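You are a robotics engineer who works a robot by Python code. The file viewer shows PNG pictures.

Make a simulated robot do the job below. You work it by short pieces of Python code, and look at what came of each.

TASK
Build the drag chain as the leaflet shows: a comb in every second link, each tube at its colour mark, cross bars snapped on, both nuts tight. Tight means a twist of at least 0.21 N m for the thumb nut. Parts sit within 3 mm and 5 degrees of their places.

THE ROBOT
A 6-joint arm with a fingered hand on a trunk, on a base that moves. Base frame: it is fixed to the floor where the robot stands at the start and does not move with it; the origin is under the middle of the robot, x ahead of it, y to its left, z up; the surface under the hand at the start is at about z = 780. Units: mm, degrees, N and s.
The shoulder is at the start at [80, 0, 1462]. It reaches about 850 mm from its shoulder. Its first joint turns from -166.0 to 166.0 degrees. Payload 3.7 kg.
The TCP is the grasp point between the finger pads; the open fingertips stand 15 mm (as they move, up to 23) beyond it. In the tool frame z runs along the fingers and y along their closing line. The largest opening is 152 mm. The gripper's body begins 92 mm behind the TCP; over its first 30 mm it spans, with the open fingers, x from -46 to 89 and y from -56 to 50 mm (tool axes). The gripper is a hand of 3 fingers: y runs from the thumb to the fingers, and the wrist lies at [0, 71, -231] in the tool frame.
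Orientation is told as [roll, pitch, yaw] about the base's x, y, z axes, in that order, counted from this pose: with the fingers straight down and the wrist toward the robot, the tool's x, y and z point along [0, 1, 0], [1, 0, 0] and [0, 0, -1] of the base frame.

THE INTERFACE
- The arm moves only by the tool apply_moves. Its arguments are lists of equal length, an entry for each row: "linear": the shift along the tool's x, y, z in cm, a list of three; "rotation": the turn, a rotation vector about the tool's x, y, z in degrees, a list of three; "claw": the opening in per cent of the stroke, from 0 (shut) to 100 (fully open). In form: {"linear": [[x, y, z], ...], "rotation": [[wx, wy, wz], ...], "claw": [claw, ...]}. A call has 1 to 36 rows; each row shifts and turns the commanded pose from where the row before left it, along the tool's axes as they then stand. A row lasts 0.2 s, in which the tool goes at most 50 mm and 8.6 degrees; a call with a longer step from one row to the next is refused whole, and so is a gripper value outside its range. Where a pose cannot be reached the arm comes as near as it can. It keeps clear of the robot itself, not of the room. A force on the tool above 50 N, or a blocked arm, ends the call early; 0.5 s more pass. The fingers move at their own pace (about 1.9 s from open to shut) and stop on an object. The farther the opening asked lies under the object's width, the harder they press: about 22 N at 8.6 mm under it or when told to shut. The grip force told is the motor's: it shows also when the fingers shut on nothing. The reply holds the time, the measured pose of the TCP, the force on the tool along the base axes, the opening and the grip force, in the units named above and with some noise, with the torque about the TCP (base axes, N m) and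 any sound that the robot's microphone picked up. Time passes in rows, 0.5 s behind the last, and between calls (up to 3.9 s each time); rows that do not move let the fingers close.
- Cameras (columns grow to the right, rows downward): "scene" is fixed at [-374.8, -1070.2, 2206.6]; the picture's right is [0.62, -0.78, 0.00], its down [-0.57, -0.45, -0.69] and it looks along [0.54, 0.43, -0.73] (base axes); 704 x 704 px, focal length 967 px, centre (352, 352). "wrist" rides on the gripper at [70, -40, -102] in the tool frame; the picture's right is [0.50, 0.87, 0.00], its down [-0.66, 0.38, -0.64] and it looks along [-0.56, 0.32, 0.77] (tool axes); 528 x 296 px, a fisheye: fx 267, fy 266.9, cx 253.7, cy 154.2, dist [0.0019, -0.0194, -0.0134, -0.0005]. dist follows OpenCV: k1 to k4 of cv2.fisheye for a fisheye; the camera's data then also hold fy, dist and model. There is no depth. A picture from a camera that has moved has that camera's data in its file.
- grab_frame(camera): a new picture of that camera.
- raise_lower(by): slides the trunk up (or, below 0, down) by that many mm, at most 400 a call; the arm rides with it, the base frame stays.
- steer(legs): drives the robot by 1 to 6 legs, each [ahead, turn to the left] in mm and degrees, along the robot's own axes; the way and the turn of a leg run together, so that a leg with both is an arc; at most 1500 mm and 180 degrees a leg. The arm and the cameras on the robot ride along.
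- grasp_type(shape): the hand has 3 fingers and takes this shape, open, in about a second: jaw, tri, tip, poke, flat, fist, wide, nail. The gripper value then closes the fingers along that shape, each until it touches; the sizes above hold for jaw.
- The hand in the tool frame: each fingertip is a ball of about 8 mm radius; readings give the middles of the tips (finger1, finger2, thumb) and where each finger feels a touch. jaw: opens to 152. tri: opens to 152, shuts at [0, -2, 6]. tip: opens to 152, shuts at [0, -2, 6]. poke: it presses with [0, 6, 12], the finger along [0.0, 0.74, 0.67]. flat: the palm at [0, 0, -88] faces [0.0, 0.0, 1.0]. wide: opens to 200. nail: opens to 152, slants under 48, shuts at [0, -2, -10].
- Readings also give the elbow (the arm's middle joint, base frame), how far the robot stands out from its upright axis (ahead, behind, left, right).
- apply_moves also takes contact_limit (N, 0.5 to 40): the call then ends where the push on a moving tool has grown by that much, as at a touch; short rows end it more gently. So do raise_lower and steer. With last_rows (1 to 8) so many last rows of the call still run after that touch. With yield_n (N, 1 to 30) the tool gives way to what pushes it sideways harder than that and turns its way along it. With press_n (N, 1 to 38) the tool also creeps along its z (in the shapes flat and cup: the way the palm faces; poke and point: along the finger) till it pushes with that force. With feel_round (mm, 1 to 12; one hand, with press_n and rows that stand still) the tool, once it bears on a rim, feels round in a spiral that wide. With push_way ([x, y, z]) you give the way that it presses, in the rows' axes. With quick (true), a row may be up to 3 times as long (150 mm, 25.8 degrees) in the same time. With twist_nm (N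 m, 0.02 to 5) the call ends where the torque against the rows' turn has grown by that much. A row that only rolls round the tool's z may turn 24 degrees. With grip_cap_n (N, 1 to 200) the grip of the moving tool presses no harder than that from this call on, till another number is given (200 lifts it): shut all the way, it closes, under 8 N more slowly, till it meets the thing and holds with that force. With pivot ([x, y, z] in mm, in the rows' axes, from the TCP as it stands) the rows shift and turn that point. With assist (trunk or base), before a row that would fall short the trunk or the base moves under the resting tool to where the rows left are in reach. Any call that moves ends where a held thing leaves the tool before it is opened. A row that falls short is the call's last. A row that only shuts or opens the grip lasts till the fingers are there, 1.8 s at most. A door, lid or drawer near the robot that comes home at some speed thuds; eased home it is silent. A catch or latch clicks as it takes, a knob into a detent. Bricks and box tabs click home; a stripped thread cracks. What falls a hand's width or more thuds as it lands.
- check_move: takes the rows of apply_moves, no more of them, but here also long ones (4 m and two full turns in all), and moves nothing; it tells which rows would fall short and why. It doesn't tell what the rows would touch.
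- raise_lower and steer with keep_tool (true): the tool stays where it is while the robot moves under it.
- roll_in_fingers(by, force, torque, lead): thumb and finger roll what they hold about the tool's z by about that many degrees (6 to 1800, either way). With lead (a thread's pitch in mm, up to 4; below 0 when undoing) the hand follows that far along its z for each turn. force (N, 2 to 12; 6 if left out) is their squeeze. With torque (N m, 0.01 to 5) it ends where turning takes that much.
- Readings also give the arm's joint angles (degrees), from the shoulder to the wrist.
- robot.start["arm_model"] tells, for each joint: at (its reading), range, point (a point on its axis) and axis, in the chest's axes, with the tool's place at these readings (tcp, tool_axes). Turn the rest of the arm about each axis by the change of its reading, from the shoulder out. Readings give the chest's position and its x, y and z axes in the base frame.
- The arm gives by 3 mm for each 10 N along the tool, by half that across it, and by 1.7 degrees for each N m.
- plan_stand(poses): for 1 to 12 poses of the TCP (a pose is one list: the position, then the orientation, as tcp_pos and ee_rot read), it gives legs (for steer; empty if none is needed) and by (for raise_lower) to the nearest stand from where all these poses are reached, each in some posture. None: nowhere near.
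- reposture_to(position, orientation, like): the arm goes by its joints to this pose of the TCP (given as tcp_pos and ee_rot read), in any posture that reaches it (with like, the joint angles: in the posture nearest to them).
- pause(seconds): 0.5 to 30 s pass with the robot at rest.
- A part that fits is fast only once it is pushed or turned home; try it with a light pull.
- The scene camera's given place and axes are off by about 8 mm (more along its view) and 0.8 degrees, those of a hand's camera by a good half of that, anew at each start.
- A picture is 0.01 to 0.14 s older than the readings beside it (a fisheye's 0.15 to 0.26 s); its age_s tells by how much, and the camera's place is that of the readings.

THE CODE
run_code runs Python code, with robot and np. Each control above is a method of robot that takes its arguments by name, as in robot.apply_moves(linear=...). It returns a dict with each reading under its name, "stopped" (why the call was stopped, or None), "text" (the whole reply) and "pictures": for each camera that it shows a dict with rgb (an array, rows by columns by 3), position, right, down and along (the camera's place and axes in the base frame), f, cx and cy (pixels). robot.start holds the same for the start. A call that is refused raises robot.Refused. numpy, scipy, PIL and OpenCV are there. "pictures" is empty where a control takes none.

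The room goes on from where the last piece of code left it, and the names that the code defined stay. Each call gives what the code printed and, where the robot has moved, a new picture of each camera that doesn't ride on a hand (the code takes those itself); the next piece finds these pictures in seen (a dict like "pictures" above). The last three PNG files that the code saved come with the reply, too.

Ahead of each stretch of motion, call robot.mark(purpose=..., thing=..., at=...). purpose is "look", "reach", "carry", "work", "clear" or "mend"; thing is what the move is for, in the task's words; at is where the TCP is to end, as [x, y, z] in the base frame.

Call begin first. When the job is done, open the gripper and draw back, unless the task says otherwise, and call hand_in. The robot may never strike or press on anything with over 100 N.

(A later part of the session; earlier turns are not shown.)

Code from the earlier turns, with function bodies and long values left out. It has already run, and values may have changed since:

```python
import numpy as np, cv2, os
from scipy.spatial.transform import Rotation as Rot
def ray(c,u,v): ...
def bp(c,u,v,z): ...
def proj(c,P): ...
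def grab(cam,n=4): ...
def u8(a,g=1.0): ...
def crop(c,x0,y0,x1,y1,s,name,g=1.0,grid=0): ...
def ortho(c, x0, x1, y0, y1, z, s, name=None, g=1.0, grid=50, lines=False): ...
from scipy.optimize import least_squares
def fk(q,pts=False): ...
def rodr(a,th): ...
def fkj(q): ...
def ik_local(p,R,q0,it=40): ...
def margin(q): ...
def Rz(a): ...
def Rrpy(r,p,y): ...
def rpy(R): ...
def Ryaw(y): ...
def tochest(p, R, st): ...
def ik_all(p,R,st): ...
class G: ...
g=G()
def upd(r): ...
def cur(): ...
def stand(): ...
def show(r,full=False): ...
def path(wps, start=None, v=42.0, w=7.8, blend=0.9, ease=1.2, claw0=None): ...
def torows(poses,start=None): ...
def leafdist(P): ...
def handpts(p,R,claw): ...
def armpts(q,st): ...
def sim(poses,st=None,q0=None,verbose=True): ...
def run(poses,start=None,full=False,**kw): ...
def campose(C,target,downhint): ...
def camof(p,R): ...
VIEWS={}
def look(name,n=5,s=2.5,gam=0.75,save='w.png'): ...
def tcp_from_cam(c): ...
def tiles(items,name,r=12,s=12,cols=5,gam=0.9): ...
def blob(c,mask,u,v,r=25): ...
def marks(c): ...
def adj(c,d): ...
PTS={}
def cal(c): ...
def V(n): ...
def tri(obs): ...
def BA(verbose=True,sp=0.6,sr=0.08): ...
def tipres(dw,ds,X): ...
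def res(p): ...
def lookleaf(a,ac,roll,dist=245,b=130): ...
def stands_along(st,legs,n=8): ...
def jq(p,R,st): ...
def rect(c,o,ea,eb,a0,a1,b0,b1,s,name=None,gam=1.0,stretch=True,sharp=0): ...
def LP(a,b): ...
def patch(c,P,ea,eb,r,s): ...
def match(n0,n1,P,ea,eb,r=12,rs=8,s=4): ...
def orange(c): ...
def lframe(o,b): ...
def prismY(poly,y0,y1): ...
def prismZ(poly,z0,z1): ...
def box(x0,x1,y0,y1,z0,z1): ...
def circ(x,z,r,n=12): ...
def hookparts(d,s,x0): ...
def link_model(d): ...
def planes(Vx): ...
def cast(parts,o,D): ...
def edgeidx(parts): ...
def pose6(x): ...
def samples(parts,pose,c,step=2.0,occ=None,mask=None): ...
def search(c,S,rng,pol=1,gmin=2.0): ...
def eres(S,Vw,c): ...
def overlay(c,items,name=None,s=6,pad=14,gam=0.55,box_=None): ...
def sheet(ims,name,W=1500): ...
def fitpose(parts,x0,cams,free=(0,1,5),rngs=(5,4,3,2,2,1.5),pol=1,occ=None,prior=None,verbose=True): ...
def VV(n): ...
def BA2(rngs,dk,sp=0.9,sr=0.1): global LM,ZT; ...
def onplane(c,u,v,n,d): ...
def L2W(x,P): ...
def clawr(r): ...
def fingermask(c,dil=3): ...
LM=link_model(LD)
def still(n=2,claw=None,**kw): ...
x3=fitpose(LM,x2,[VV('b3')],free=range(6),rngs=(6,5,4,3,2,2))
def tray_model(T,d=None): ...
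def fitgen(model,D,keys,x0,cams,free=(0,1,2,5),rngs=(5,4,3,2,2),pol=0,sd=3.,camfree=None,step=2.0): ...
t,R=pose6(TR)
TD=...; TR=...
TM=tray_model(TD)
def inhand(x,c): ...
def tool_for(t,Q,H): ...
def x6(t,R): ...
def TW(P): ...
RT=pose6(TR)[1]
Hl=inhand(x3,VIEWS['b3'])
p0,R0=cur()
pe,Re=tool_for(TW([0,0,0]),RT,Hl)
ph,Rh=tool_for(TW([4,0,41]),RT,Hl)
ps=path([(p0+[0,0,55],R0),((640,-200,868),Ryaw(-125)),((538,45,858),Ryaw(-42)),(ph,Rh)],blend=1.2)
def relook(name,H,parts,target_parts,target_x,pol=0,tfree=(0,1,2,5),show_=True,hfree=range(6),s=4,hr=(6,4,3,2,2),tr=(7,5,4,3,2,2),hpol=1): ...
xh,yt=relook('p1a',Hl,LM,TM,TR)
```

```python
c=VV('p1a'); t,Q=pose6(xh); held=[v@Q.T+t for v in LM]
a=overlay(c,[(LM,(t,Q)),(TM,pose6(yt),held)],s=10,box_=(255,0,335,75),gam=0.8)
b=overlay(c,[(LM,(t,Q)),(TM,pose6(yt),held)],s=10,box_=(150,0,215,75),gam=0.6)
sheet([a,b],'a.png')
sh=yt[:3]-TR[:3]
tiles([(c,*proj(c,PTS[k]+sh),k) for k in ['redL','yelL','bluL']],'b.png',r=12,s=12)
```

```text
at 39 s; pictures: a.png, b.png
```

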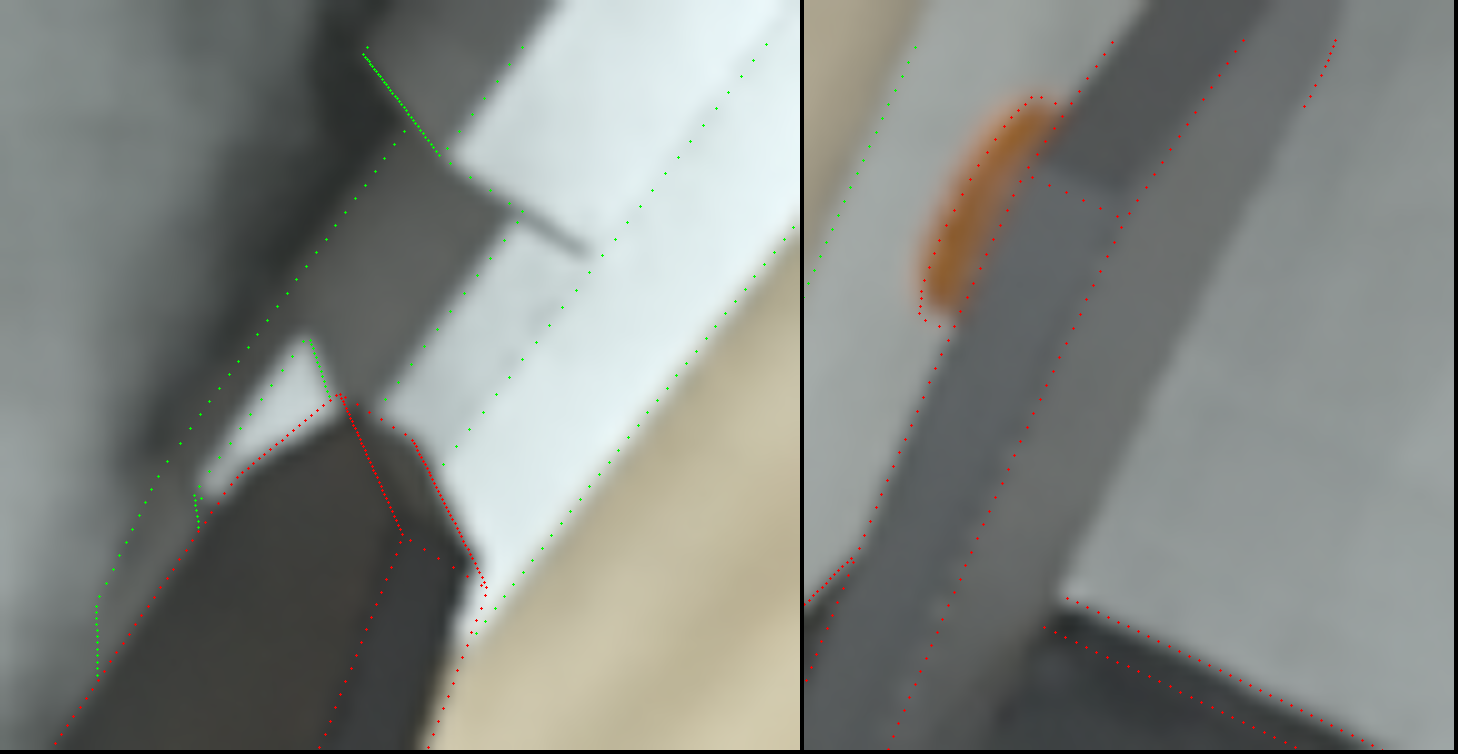

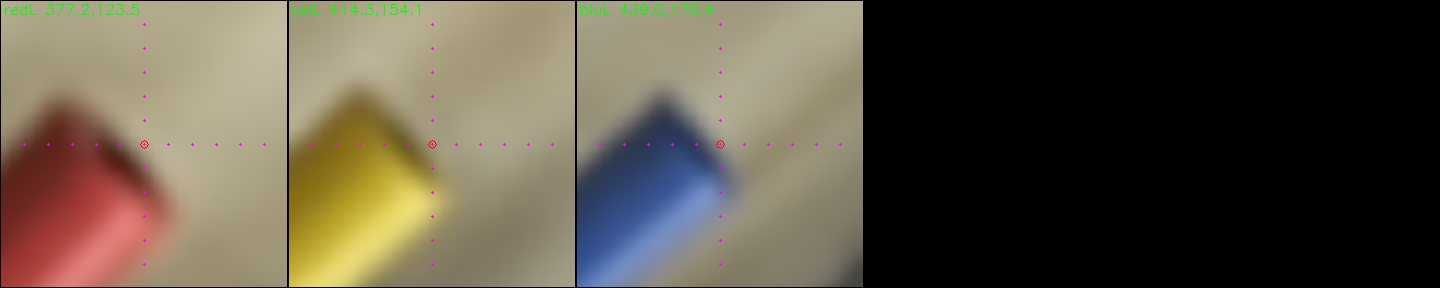

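```python
def goal(name,xh,yt,rel):
    # tool pose (in the picture's own frame) that puts the held part at rel (x,y,z,r,p,y) in the target frame
    H=inhand(xh,VIEWS[name]); ty,Qy=pose6(yt); tr,Qr=pose6(list(rel)+[0]*(6-len(rel)))
    return tool_for(ty+Qy@tr,Qy@Qr,H)
def here(name): return tcp_from_cam(VIEWS[name])
s0=here('p1a')
ps=path([goal('p1a',xh,yt,[0.5,0,37]),goal('p1a',xh,yt,[0,0,27])],start=s0,v=4.5,w=1,blend=0.5); sim(ps)
robot.mark(purpose='carry',thing='first link',at=pe.tolist())
run(ps,start=s0,contact_limit=3); c=look('p1b',save=None)
xh,yt=relook('p1b',inhand(xh,VIEWS['p1a']),LM,TM,yt,hr=(3,2,2),tr=(4,3,2,2))
```

```text
rows 6 margin 2 maxdq 1 leaflet 227 armlow 1037 end [-83.0, 33.0, 50.0, 31.0, -110.0, 51.0]  
STOP: None time_s 40.5 | tcp_pos [530.7, 81.4, 831.4] | ee_rot [1.0, 0.4, -8.7] | force [-0.6, -0.4, -1.1] | ft_torque [0.0, 0.02, -0.02] | opening 12.8 | grasp_force 22.2 | fingertips [[5.8, 3.9, 4.5], [-5.7, 2.9, 3.4], [-0.8, -15.7, 5.0]] | joint angles [-83.0, 32.8, 0.0, 50.7, 31.2, -109.8, 51.0] | chest position [178.0, -172.5, 1394.3]
   > touch: [[3.7, 0.4, 5.5], [-3.5, 0.0, 4.8], [0.0, -11.2, 5.3]]
   > joints allow a turn about the tool's z of: [120.0, -220.0]
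fit [506.71, 123.88, 810.98, 0.05, 0.33, -99.36] n 721 med 0.33 in 0.73
fit [506.43, 123.63, 783.18, 0.0, 0.0, -99.45] n 804 med 0.50 in 0.65
held in target frame [-0.29, 0.24, 27.8, 0.05, 0.33, 0.08]
at 40 s; pictures: scene, a.png
```

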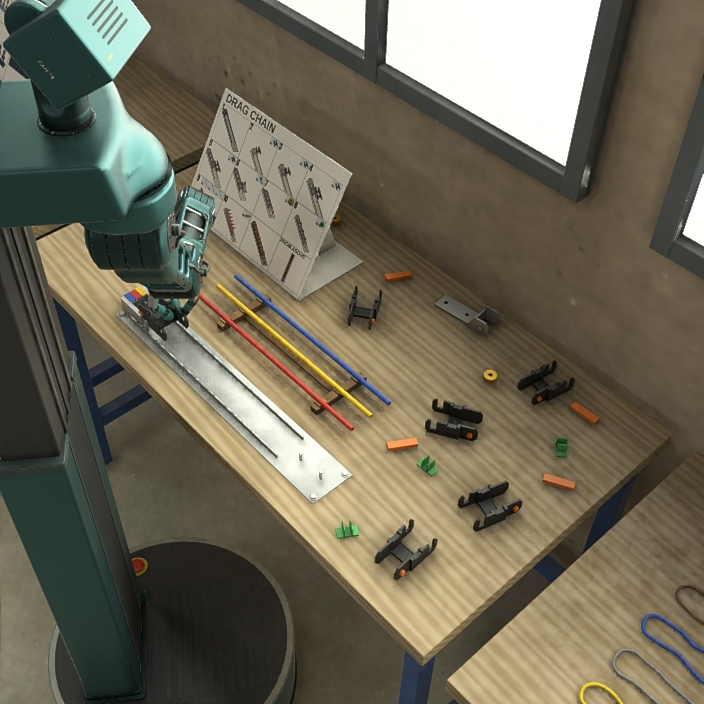

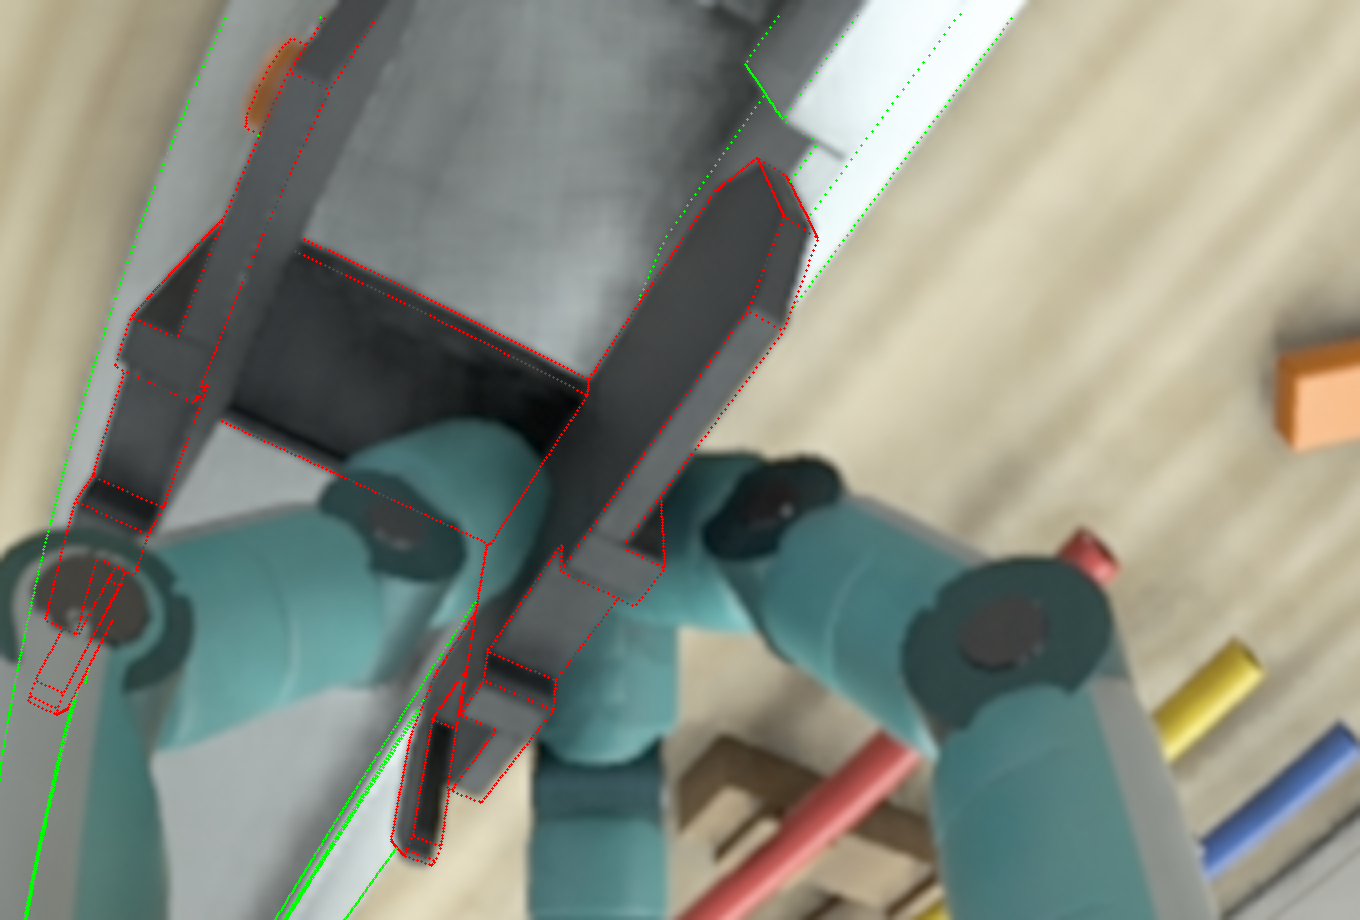

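```python
s0=here('p1b')
ps=path([goal('p1b',xh,yt,[0,0,24]),goal('p1b',xh,yt,[0,0,-1])],start=s0,v=3.5,w=1,blend=0.5); sim(ps)
robot.mark(purpose='carry',thing='first link',at=pe.tolist())
run(ps,start=s0,contact_limit=3); c=look('p1c',save=None)
xh,yt=relook('p1c',inhand(xh,VIEWS['p1b']),LM,TM,yt,hr=(6,4,3,2,2),tr=(4,3,2,2))
```

```text
rows 10 margin 6 maxdq 2 leaflet 219 armlow 1023 end [-83.0, 36.0, 38.0, 30.0, -102.0, 46.0]  
STOP: stopped in row 10: the force on the tool changed by as much as was asked; the commanded pose now lies on the row's line, as far along as the tool got time_s 42.9 | tcp_pos [531.2, 82.0, 807.8] | ee_rot [0.7, 0.7, -8.8] | force [-0.1, -0.8, 0.8] | ft_torque [0.01, 0.0, 0.02] | opening 12.8 | grasp_force 22.3 | fingertips [[5.8, 3.9, 4.5], [-5.5, 3.7, 4.6], [-0.8, -15.7, 5.0]] | joint angles [-83.0, 35.9, 0.0, 39.5, 30.0, -103.1, 46.9] | chest position [178.0, -172.7, 1394.2]
   > touch: [[4.1, -0.4, 5.0], [-3.5, -0.1, 6.2], [-0.2, -11.1, 4.9]]
   > joints allow a turn about the tool's z of: [120.0, -30.0]
   > stopped in row 10: the force on the tool changed by as much as was asked; the commanded pose now lies on the row's line, as far along as the tool got
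fit [507.58, 122.11, 789.62, -0.61, 0.8, -99.31] n 712 med 0.33 in 0.72
fit [507.04, 121.66, 784.57, 0.0, 0.0, -99.46] n 825 med 0.36 in 0.71
held in target frame [-0.52, 0.46, 5.05, -0.61, 0.8, 0.15]
at 43 s; pictures: scene, a.png
```

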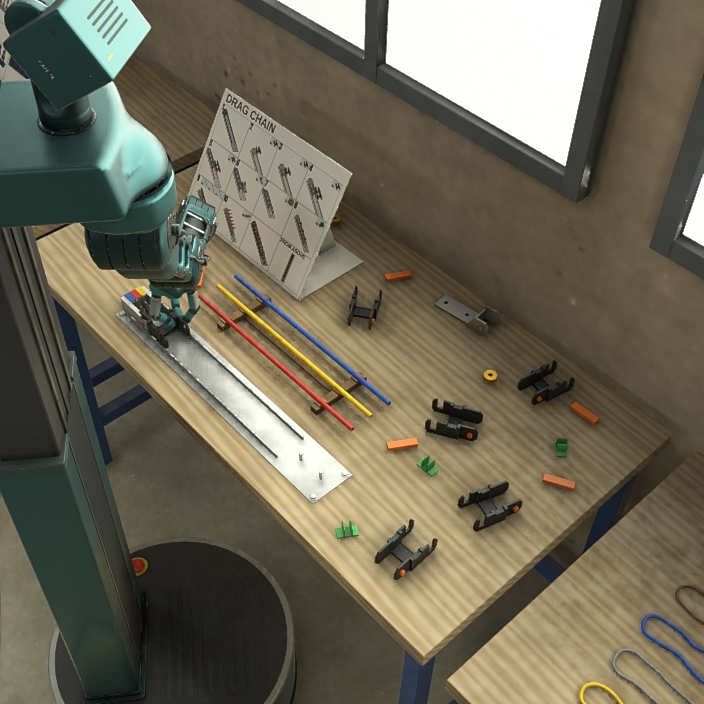

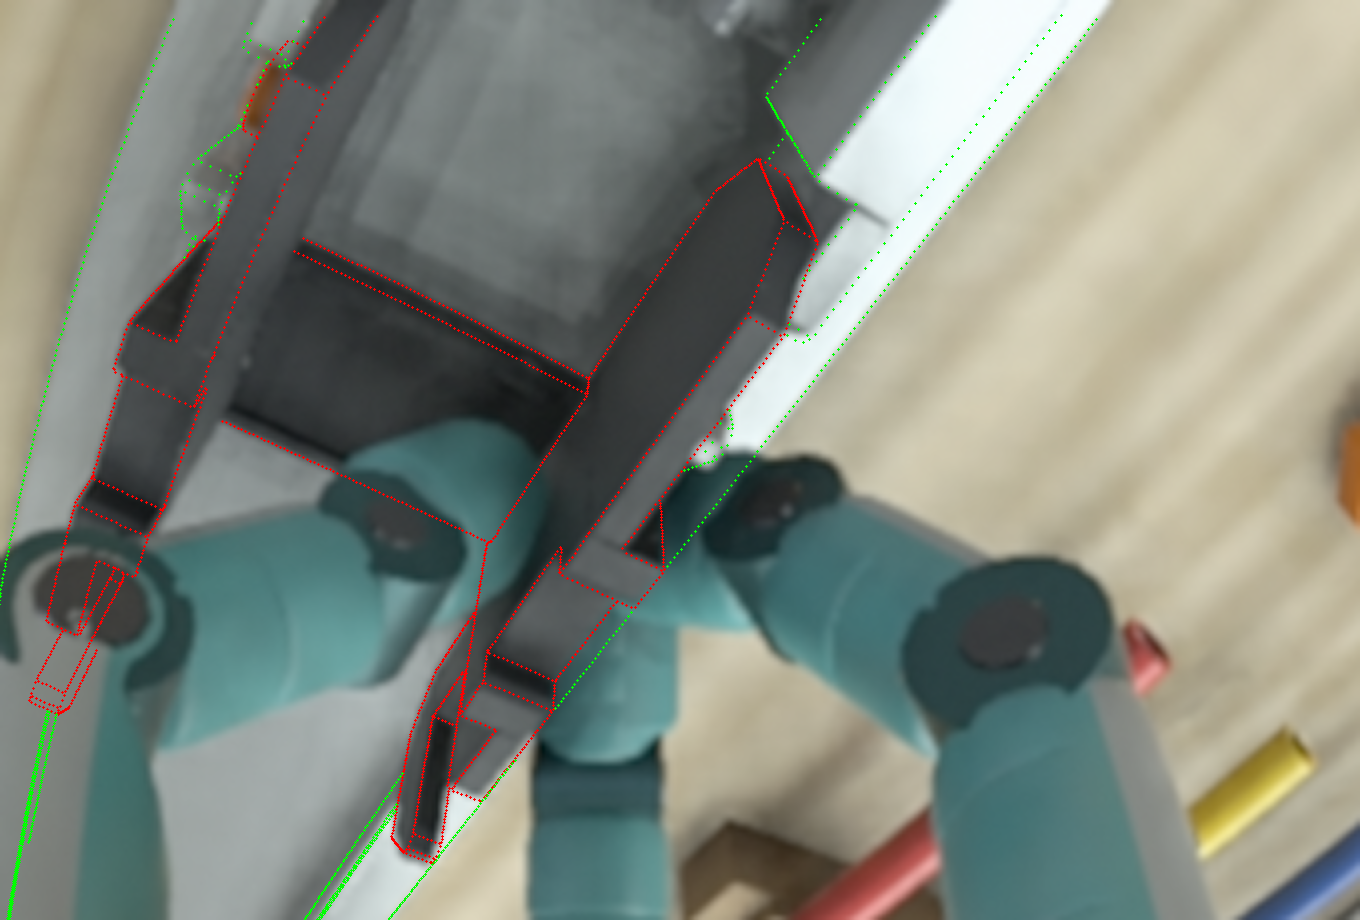

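```python
def shift(d,n,claw=None,full=False,**kw):
    p,R=cur(); v=(R.T@np.array(d,float)/10/n).tolist(); cl=g.claw if claw is None else claw; g.claw=cl
    return show(robot.apply_moves(linear=[v]*n,rotation=[[0,0,0]]*n,claw=[cl]*n,**kw),full)
robot.mark(purpose='work',thing='first link, press home',at=pe.tolist())
shift([0,0,-11],9,contact_limit=20); c=look('p1d',save=None)
xh,yt=relook('p1d',inhand(xh,VIEWS['p1c']),LM,TM,yt,hr=(8,6,4,3,2,2),tr=(4,3,2,2))
```

```text
STOP: stopped in row 9: the force on the tool changed by as much as was asked; the commanded pose now lies on the row's line, as far along as the tool got time_s 45.2 | tcp_pos [530.7, 81.0, 806.5] | ee_rot [0.6, 0.6, -8.8] | force [0.8, -1.9, 3.1] | ft_torque [-0.02, -0.03, 0.01] | opening 13.3 | grasp_force 22.4 | fingertips [[6.4, 2.9, 2.5], [-5.1, 3.1, 3.1], [-0.8, -15.7, 5.0]] | joint angles [-83.0, 36.4, 0.0, 38.2, 29.9, -102.5, 46.6] | chest position [176.8, -174.2, 1394.2]
   > touch: [-, -, [0.4, -11.8, 4.7]]
   > joints allow a turn about the tool's z of: [120.0, -20.0]
   > stopped in row 9: the force on the tool changed by as much as was asked; the commanded pose now lies on the row's line, as far along as the tool got
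fit [506.96, 122.87, 786.57, 0.55, 0.3, -99.28] n 767 med 0.33 in 0.77
fit [506.5, 122.6, 783.08, 0.0, 0.0, -99.68] n 812 med 0.41 in 0.67
held in target frame [-0.35, 0.41, 3.49, 0.55, 0.3, 0.39]
at 45 s; pictures: scene, a.png
```

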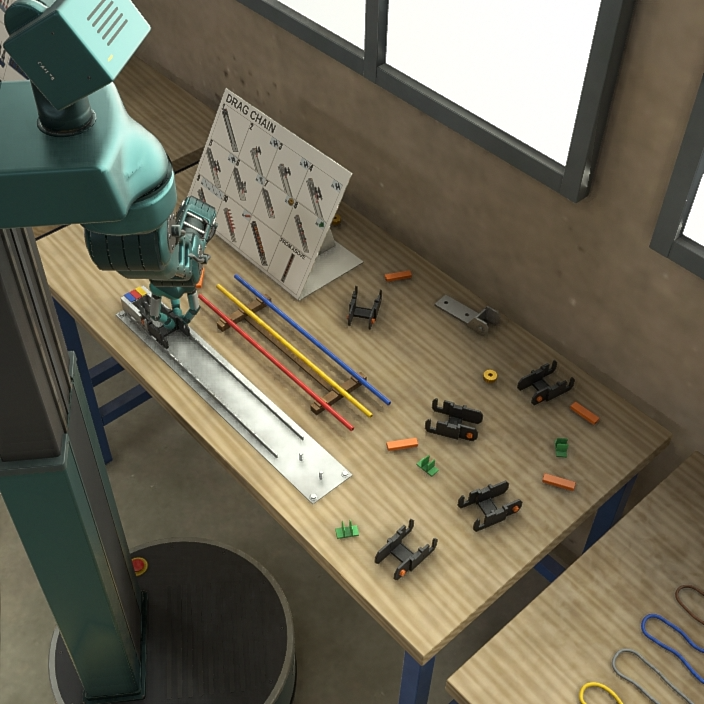

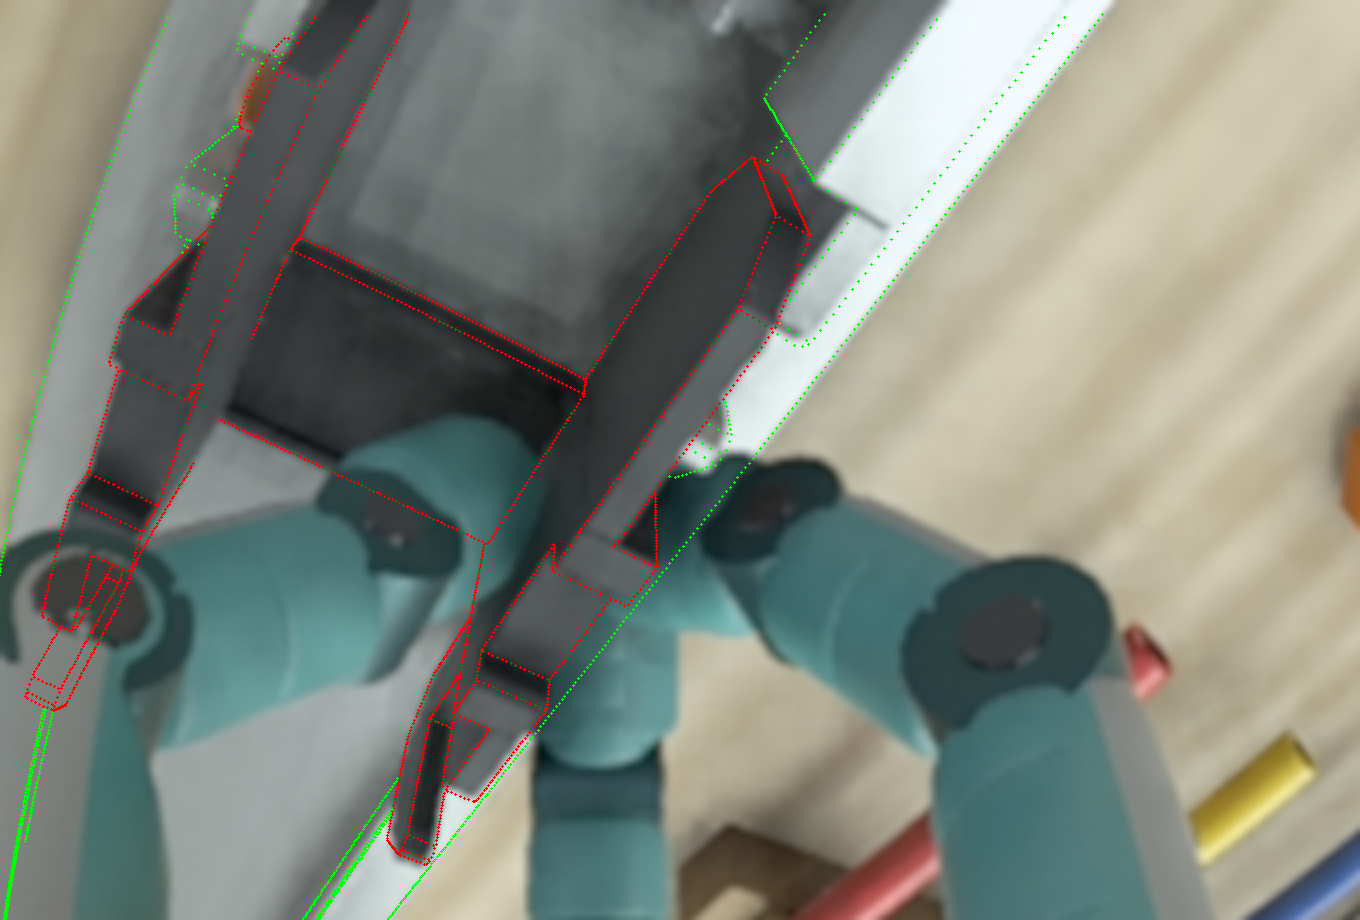

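```python
robot.mark(purpose='work',thing='first link, light pull',at=(cur()[0]+[0,0,4]).tolist())
shift([0,0,5],5,contact_limit=7,full=True); c=look('p1e',save=None)
xh,yt=relook('p1e',inhand(xh,VIEWS['p1d']),LM,TM,yt,hr=(8,6,4,3,2,2),tr=(4,3,2,2))
```

```text
time_s: 46.5
tcp_pos: [530.4, 81.5, 810.9]
ee_rot: [0.6, 0.7, -8.8]
force: [1.3, -1.2, 0.2]
ft_torque: [-0.04, -0.07, 0.02]
opening: 13.1
grasp_force: 21.5
shape: jaw
fingertips: [[6.4, 2.9, 2.5], [-5.1, 3.1, 3.1], [-0.8, -15.7, 5.0]]
touch: [-, -, [0.5, -11.9, 4.3]]
joint angles: [-83.1, 35.4, 0.0, 40.9, 30.1, -103.9, 47.5]
elbow: [410.5, -88.0, 1136.0]
joints allow a turn about the tool's z of: [120.0, -30.0]
trunk travel left (down, up): [-755.0, 85.0]
robot x, y, heading: [177.3, -173.3, -44.4]
stands out: [268.0, 268.0, 523.0, 304.0]
chest position: [178.7, -172.9, 1393.9]
chest axes: [[0.7176, -0.6965, -0.0004], [0.6965, 0.7176, -0.0003], [0.0004, -0.0001, 1.0]]
fit [507.06, 123.08, 790.54, 0.46, 0.14, -99.74] n 752 med 0.32 in 0.75
fit [507.27, 122.84, 784.63, 0.0, 0.0, -99.58] n 815 med 0.39 in 0.70
held in target frame [-0.21, -0.24, 5.91, 0.46, 0.14, -0.15]
at 46 s; pictures: scene, a.png
```

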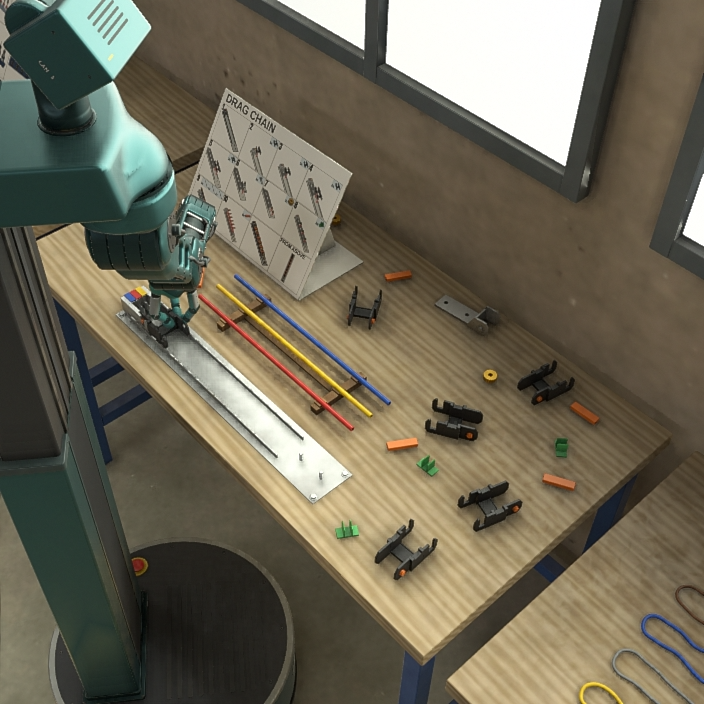

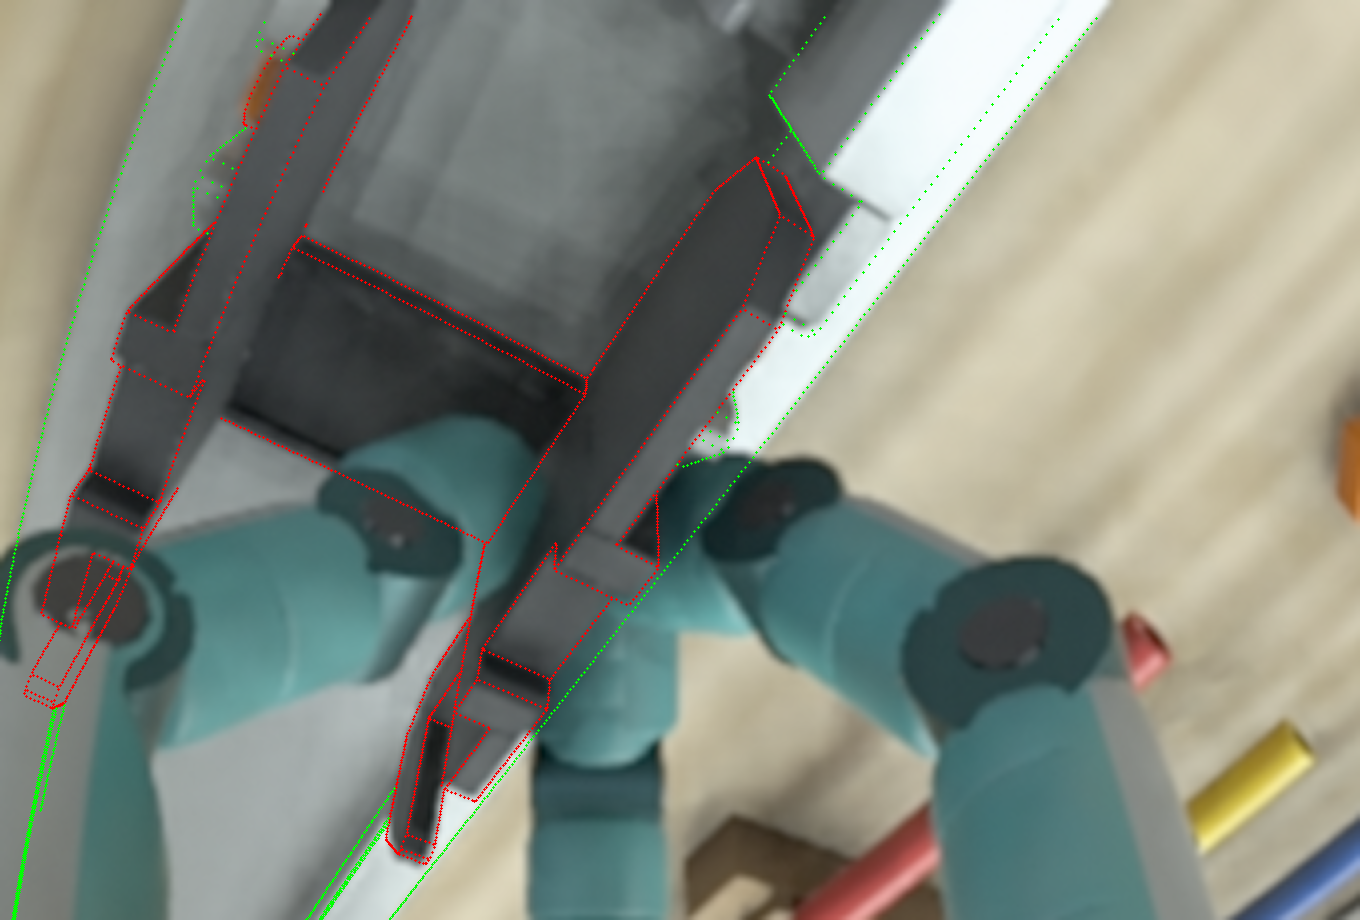

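```python
robot.mark(purpose='work',thing='first link, press home',at=pe.tolist())
shift([0,0,-22],14,contact_limit=36,full=True); c=look('p1f',save=None)
xh,yt=relook('p1f',inhand(xh,VIEWS['p1e']),LM,TM,yt,hr=(8,6,4,3,2,2),tr=(6,4,3,2,2))
```

```text
time_s: 49.7
tcp_pos: [531.4, 81.9, 806.2]
ee_rot: [0.5, 0.9, -8.6]
force: [-1.8, -3.1, 5.6]
ft_torque: [-0.02, -0.05, 0.12]
opening: 14.2
grasp_force: 21.8
shape: jaw
fingertips: [[5.6, 2.6, 3.3], [-4.8, 2.9, 2.5], [0.4, -16.7, 4.6]]
touch: [-, -, [0.1, -12.5, 4.7]]
joint angles: [-83.0, 37.6, 0.0, 35.4, 29.7, -101.4, 45.8]
elbow: [420.5, -83.1, 1145.9]
joints allow a turn about the tool's z of: [120.0, -10.0]
trunk travel left (down, up): [-755.0, 85.0]
robot x, y, heading: [177.3, -173.2, -44.4]
stands out: [268.0, 268.0, 525.0, 304.0]
chest position: [174.8, -175.3, 1394.4]
chest axes: [[0.7178, -0.6963, -0.0001], [0.6963, 0.7178, 0.0019], [-0.0013, -0.0014, 1.0]]
stopped in row 14: the force on the tool changed by as much as was asked; the commanded pose now lies on the row's line, as far along as the tool got
fit [507.68, 123.09, 785.92, 0.83, 0.76, -99.07] n 784 med 0.32 in 0.77
fit [507.26, 122.66, 783.2, 0.0, 0.0, -99.64] n 790 med 0.33 in 0.73
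held in target frame [-0.49, 0.34, 2.71, 0.83, 0.76, 0.57]
at 50 s; pictures: scene, a.png
```

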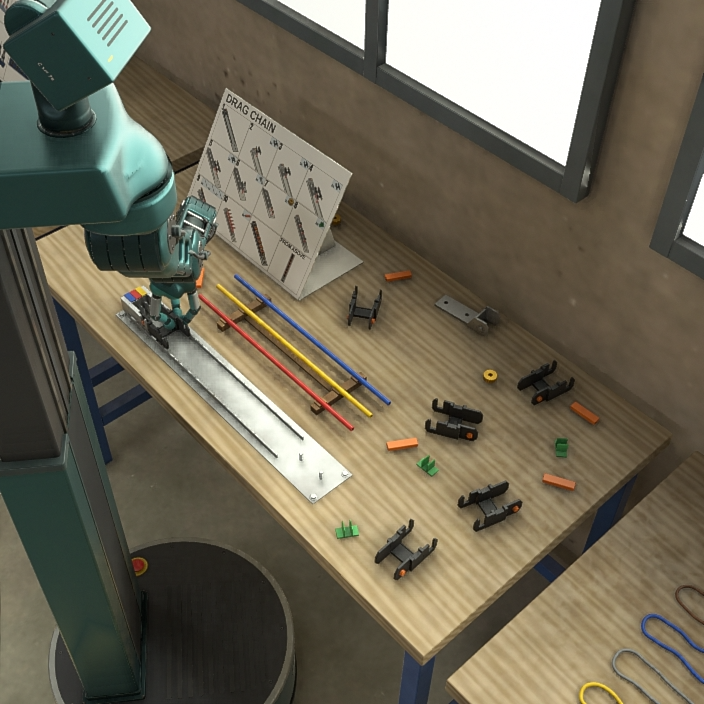

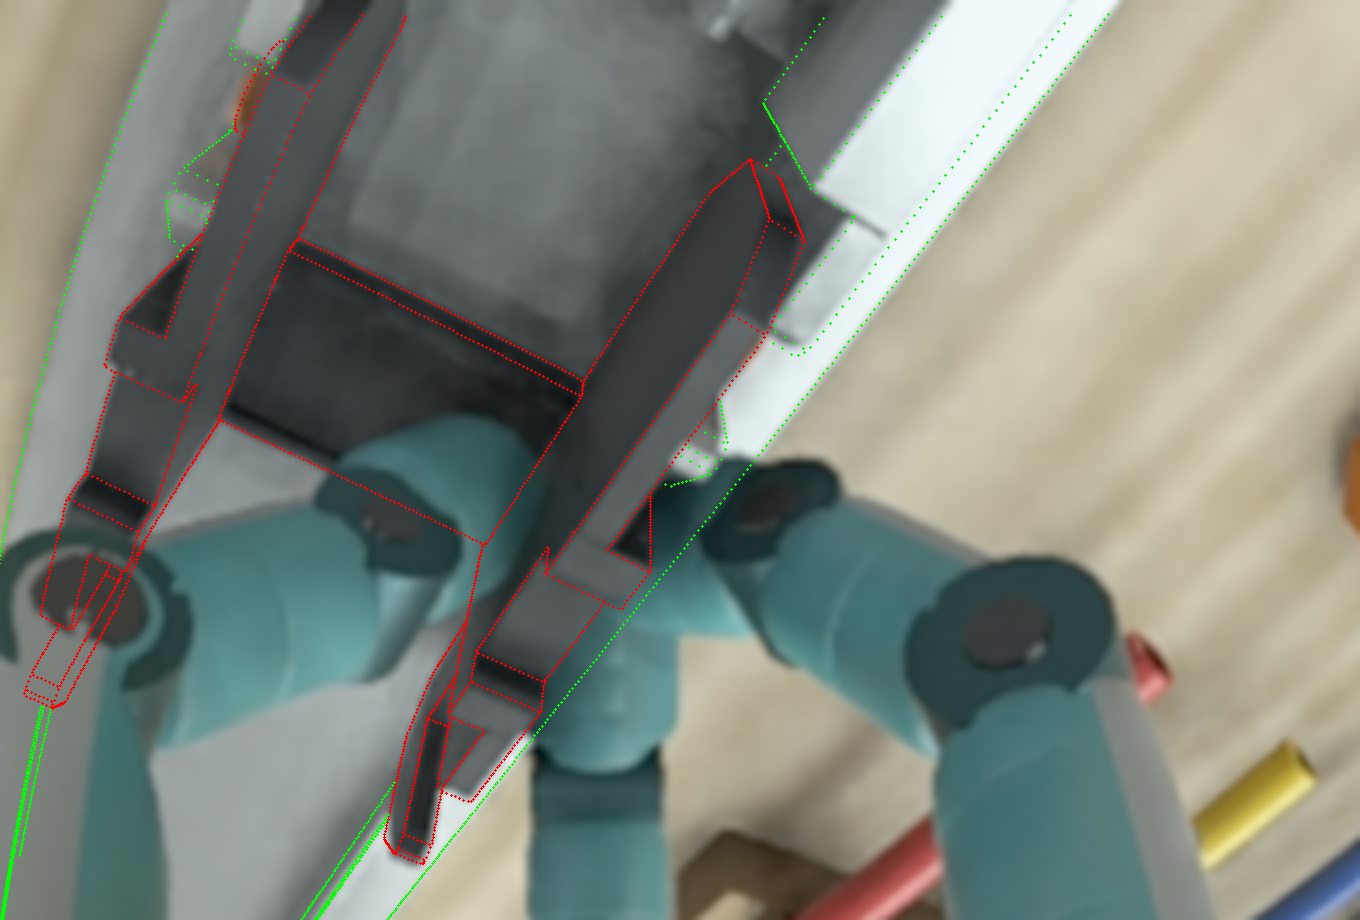

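```python
robot.mark(purpose='clear',thing='first link',at=(cur()[0]+[0,0,3]).tolist())
shift([0,0,2.5],3,claw=22,full=True); c=look('p1g')
xh,yt=relook('p1g',inhand(xh,VIEWS['p1g']),LM,TM,yt,hr=(8,6,4,3,2,2),tr=(6,4,3,2,2))
```

```text
time_s: 52.0
tcp_pos: [533.5, 83.1, 805.5]
ee_rot: [0.6, 0.9, -8.6]
force: [0.1, -0.6, -1.7]
ft_torque: [0.0, -0.01, -0.02]
opening: 35.2
grasp_force: 0.1
shape: jaw
fingertips: [[21.6, 12.6, 5.8], [-21.7, 12.6, 6.1], [0.1, -25.0, 6.1]]
joint angles: [-83.0, 37.8, 0.0, 35.1, 29.7, -101.2, 45.6]
elbow: [416.3, -80.2, 1146.0]
joints allow a turn about the tool's z of: [120.0, -20.0]
trunk travel left (down, up): [-754.0, 86.0]
robot x, y, heading: [177.3, -173.3, -44.4]
stands out: [268.0, 268.0, 528.0, 304.0]
chest position: [177.6, -172.3, 1393.8]
chest axes: [[0.7176, -0.6964, 0.0], [0.6964, 0.7176, 0.0], [0.0, 0.0, 1.0]]
fit [506.28, 122.21, 782.51, -0.39, 0.03, -99.16] n 796 med 0.32 in 0.77
fit [506.28, 122.4, 783.31, 0.0, 0.0, -99.55] n 893 med 0.42 in 0.69
held in target frame [0.18, 0.03, -0.8, -0.39, 0.03, 0.39]
at 52 s; pictures: scene, w.png, a.png
```

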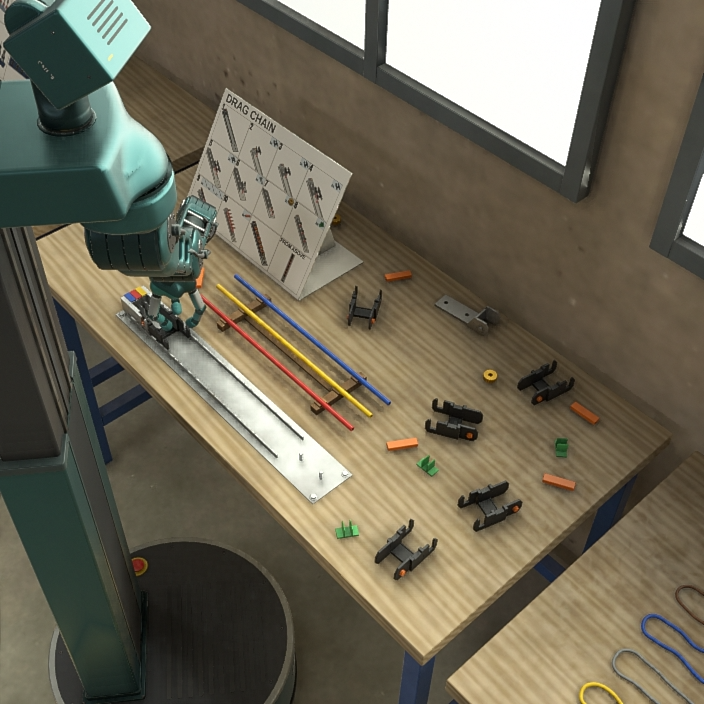

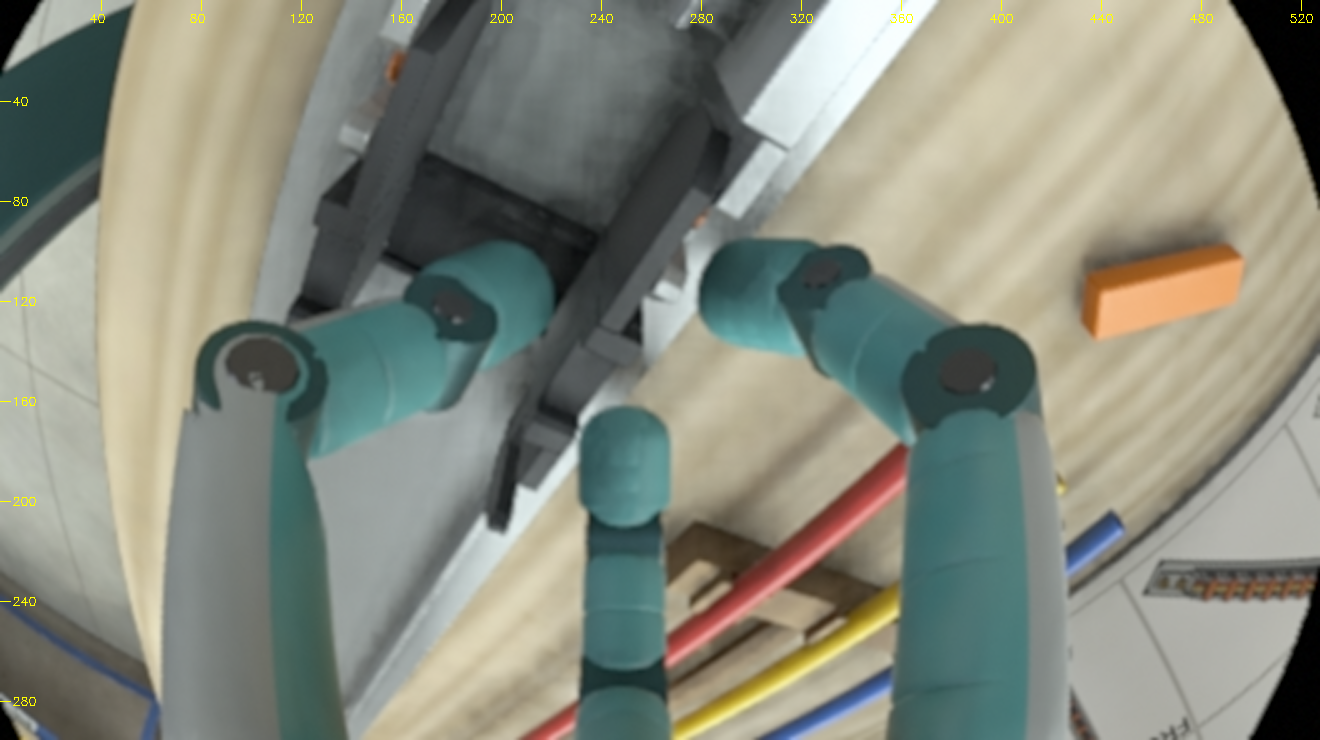

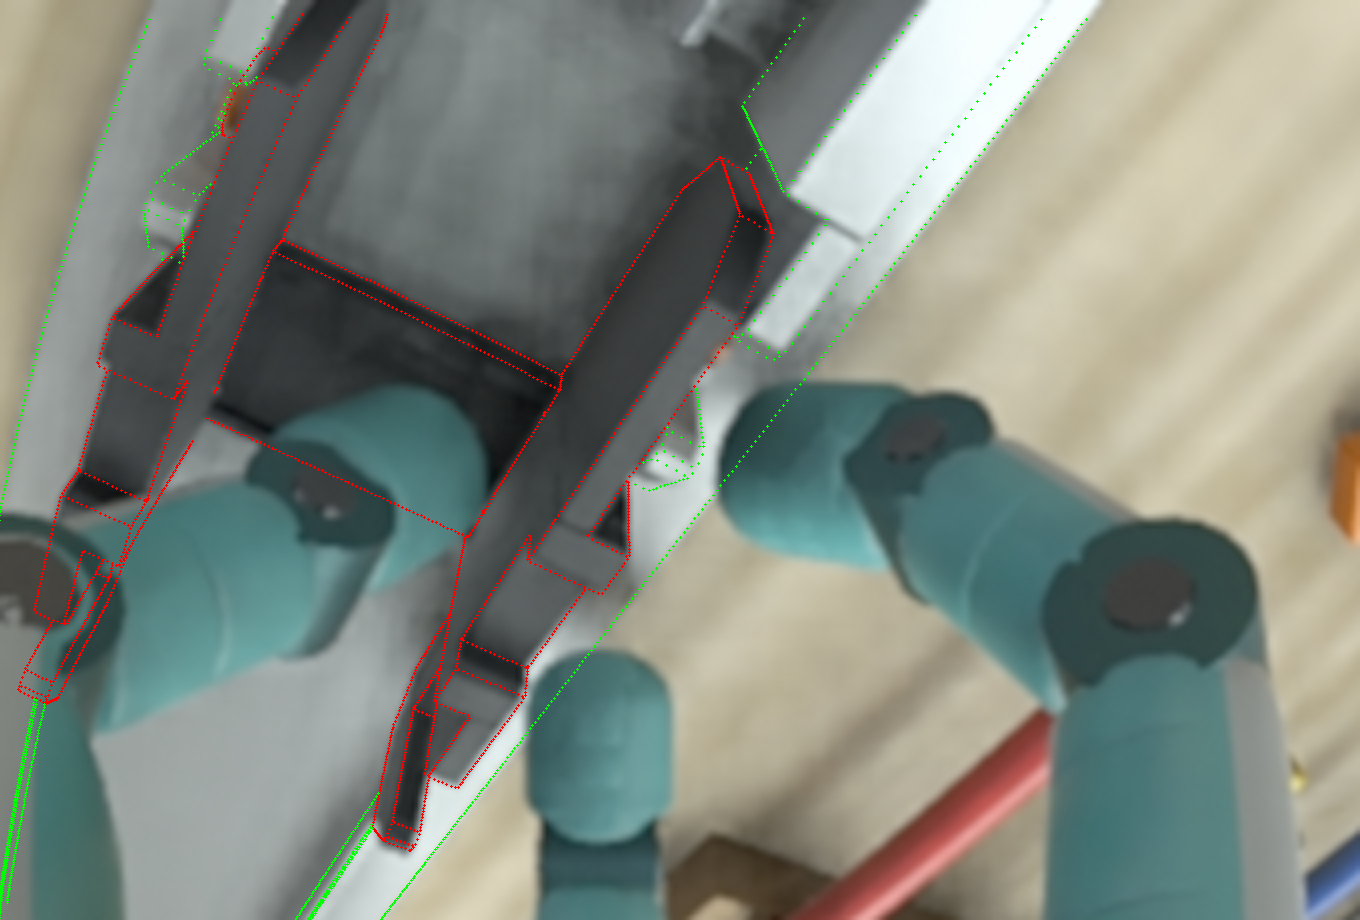

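```python
s0=here('p1g'); L1=xh.copy()
pg=L2W(L1,[38,29,31]); Rg=Ryaw(L1[5]+90); print(pg-s0[0])
robot.mark(purpose='mend',thing='first link, grip clear of the rail',at=pg.tolist())
run(path([(pg,Rg)],start=s0,v=5,w=1),start=s0)
show(still(1,0))
robot.mark(purpose='work',thing='first link, press home',at=(pg-[0,0,2]).tolist())
shift([0,0,-11],8,contact_limit=22); c=look('p1h',save=None)
xh,yt=relook('p1h',inhand(xh,VIEWS['p1h']),LM,TM,yt,hr=(8,6,4,3,2,2),tr=(6,4,3,2,2))
```

```text
[-4.3 -2.5  7.7]
STOP: None time_s 53.0 | tcp_pos [528.7, 81.6, 813.1] | ee_rot [-0.1, 0.0, -9.0] | force [-0.5, -0.8, 0.3] | ft_torque [-0.01, -0.01, -0.01] | opening 35.2 | grasp_force 0.0 | fingertips [[21.6, 12.6, 5.8], [-21.7, 12.6, 6.1], [0.1, -25.0, 6.1]] | joint angles [-83.6, 34.7, 0.0, 43.0, 29.8, -104.8, 49.2] | chest position [177.6, -172.2, 1393.8]
   > joints allow a turn about the tool's z of: [110.0, -50.0]
STOP: None time_s 54.5 | tcp_pos [529.0, 81.6, 813.2] | ee_rot [-0.1, 0.0, -9.0] | force [1.7, -1.2, 0.5] | ft_torque [-0.04, 0.02, -0.01] | opening 12.7 | grasp_force 10.7 | fingertips [[11.9, 7.0, 6.1], [-8.4, 4.9, 7.9], [-1.0, -18.5, 5.7]] | joint angles [-83.6, 34.8, 0.0, 43.0, 29.8, -104.8, 49.2] | chest position [177.7, -172.3, 1393.8]
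   > mean force: [-0.08, -0.07, 0.27]
   > touch: [-, [-8.9, -2.4, 7.3], [0.3, -10.0, 6.4]]
   > joints allow a turn about the tool's z of: [110.0, -50.0]
STOP: None time_s 56.5 | tcp_pos [529.8, 80.1, 810.5] | ee_rot [0.2, 0.2, -8.9] | force [-0.9, -3.9, 19.7] | ft_torque [0.01, 0.16, 0.0] | opening 13.6 | grasp_force 21.0 | fingertips [[5.9, 2.7, 3.3], [-5.1, 2.6, 5.3], [-0.3, -16.2, 4.7]] | joint angles [-83.4, 36.0, 0.0, 39.5, 29.7, -103.0, 47.8] | chest position [174.9, -174.5, 1393.6]
   > touch: [[3.8, 0.0, 5.0], [-2.5, -0.4, 5.4], [0.0, -11.0, 5.1]]
   > joints allow a turn about the tool's z of: [120.0, -20.0]
fit [505.73, 123.05, 782.06, -0.39, 0.15, -99.46] n 659 med 0.33 in 0.71
fit [506.31, 122.54, 782.64, 0.0, 0.0, -99.59] n 878 med 0.35 in 0.72
held in target frame [-0.41, -0.65, -0.58, -0.39, 0.15, 0.13]
at 57 s; pictures: scene, a.png
```

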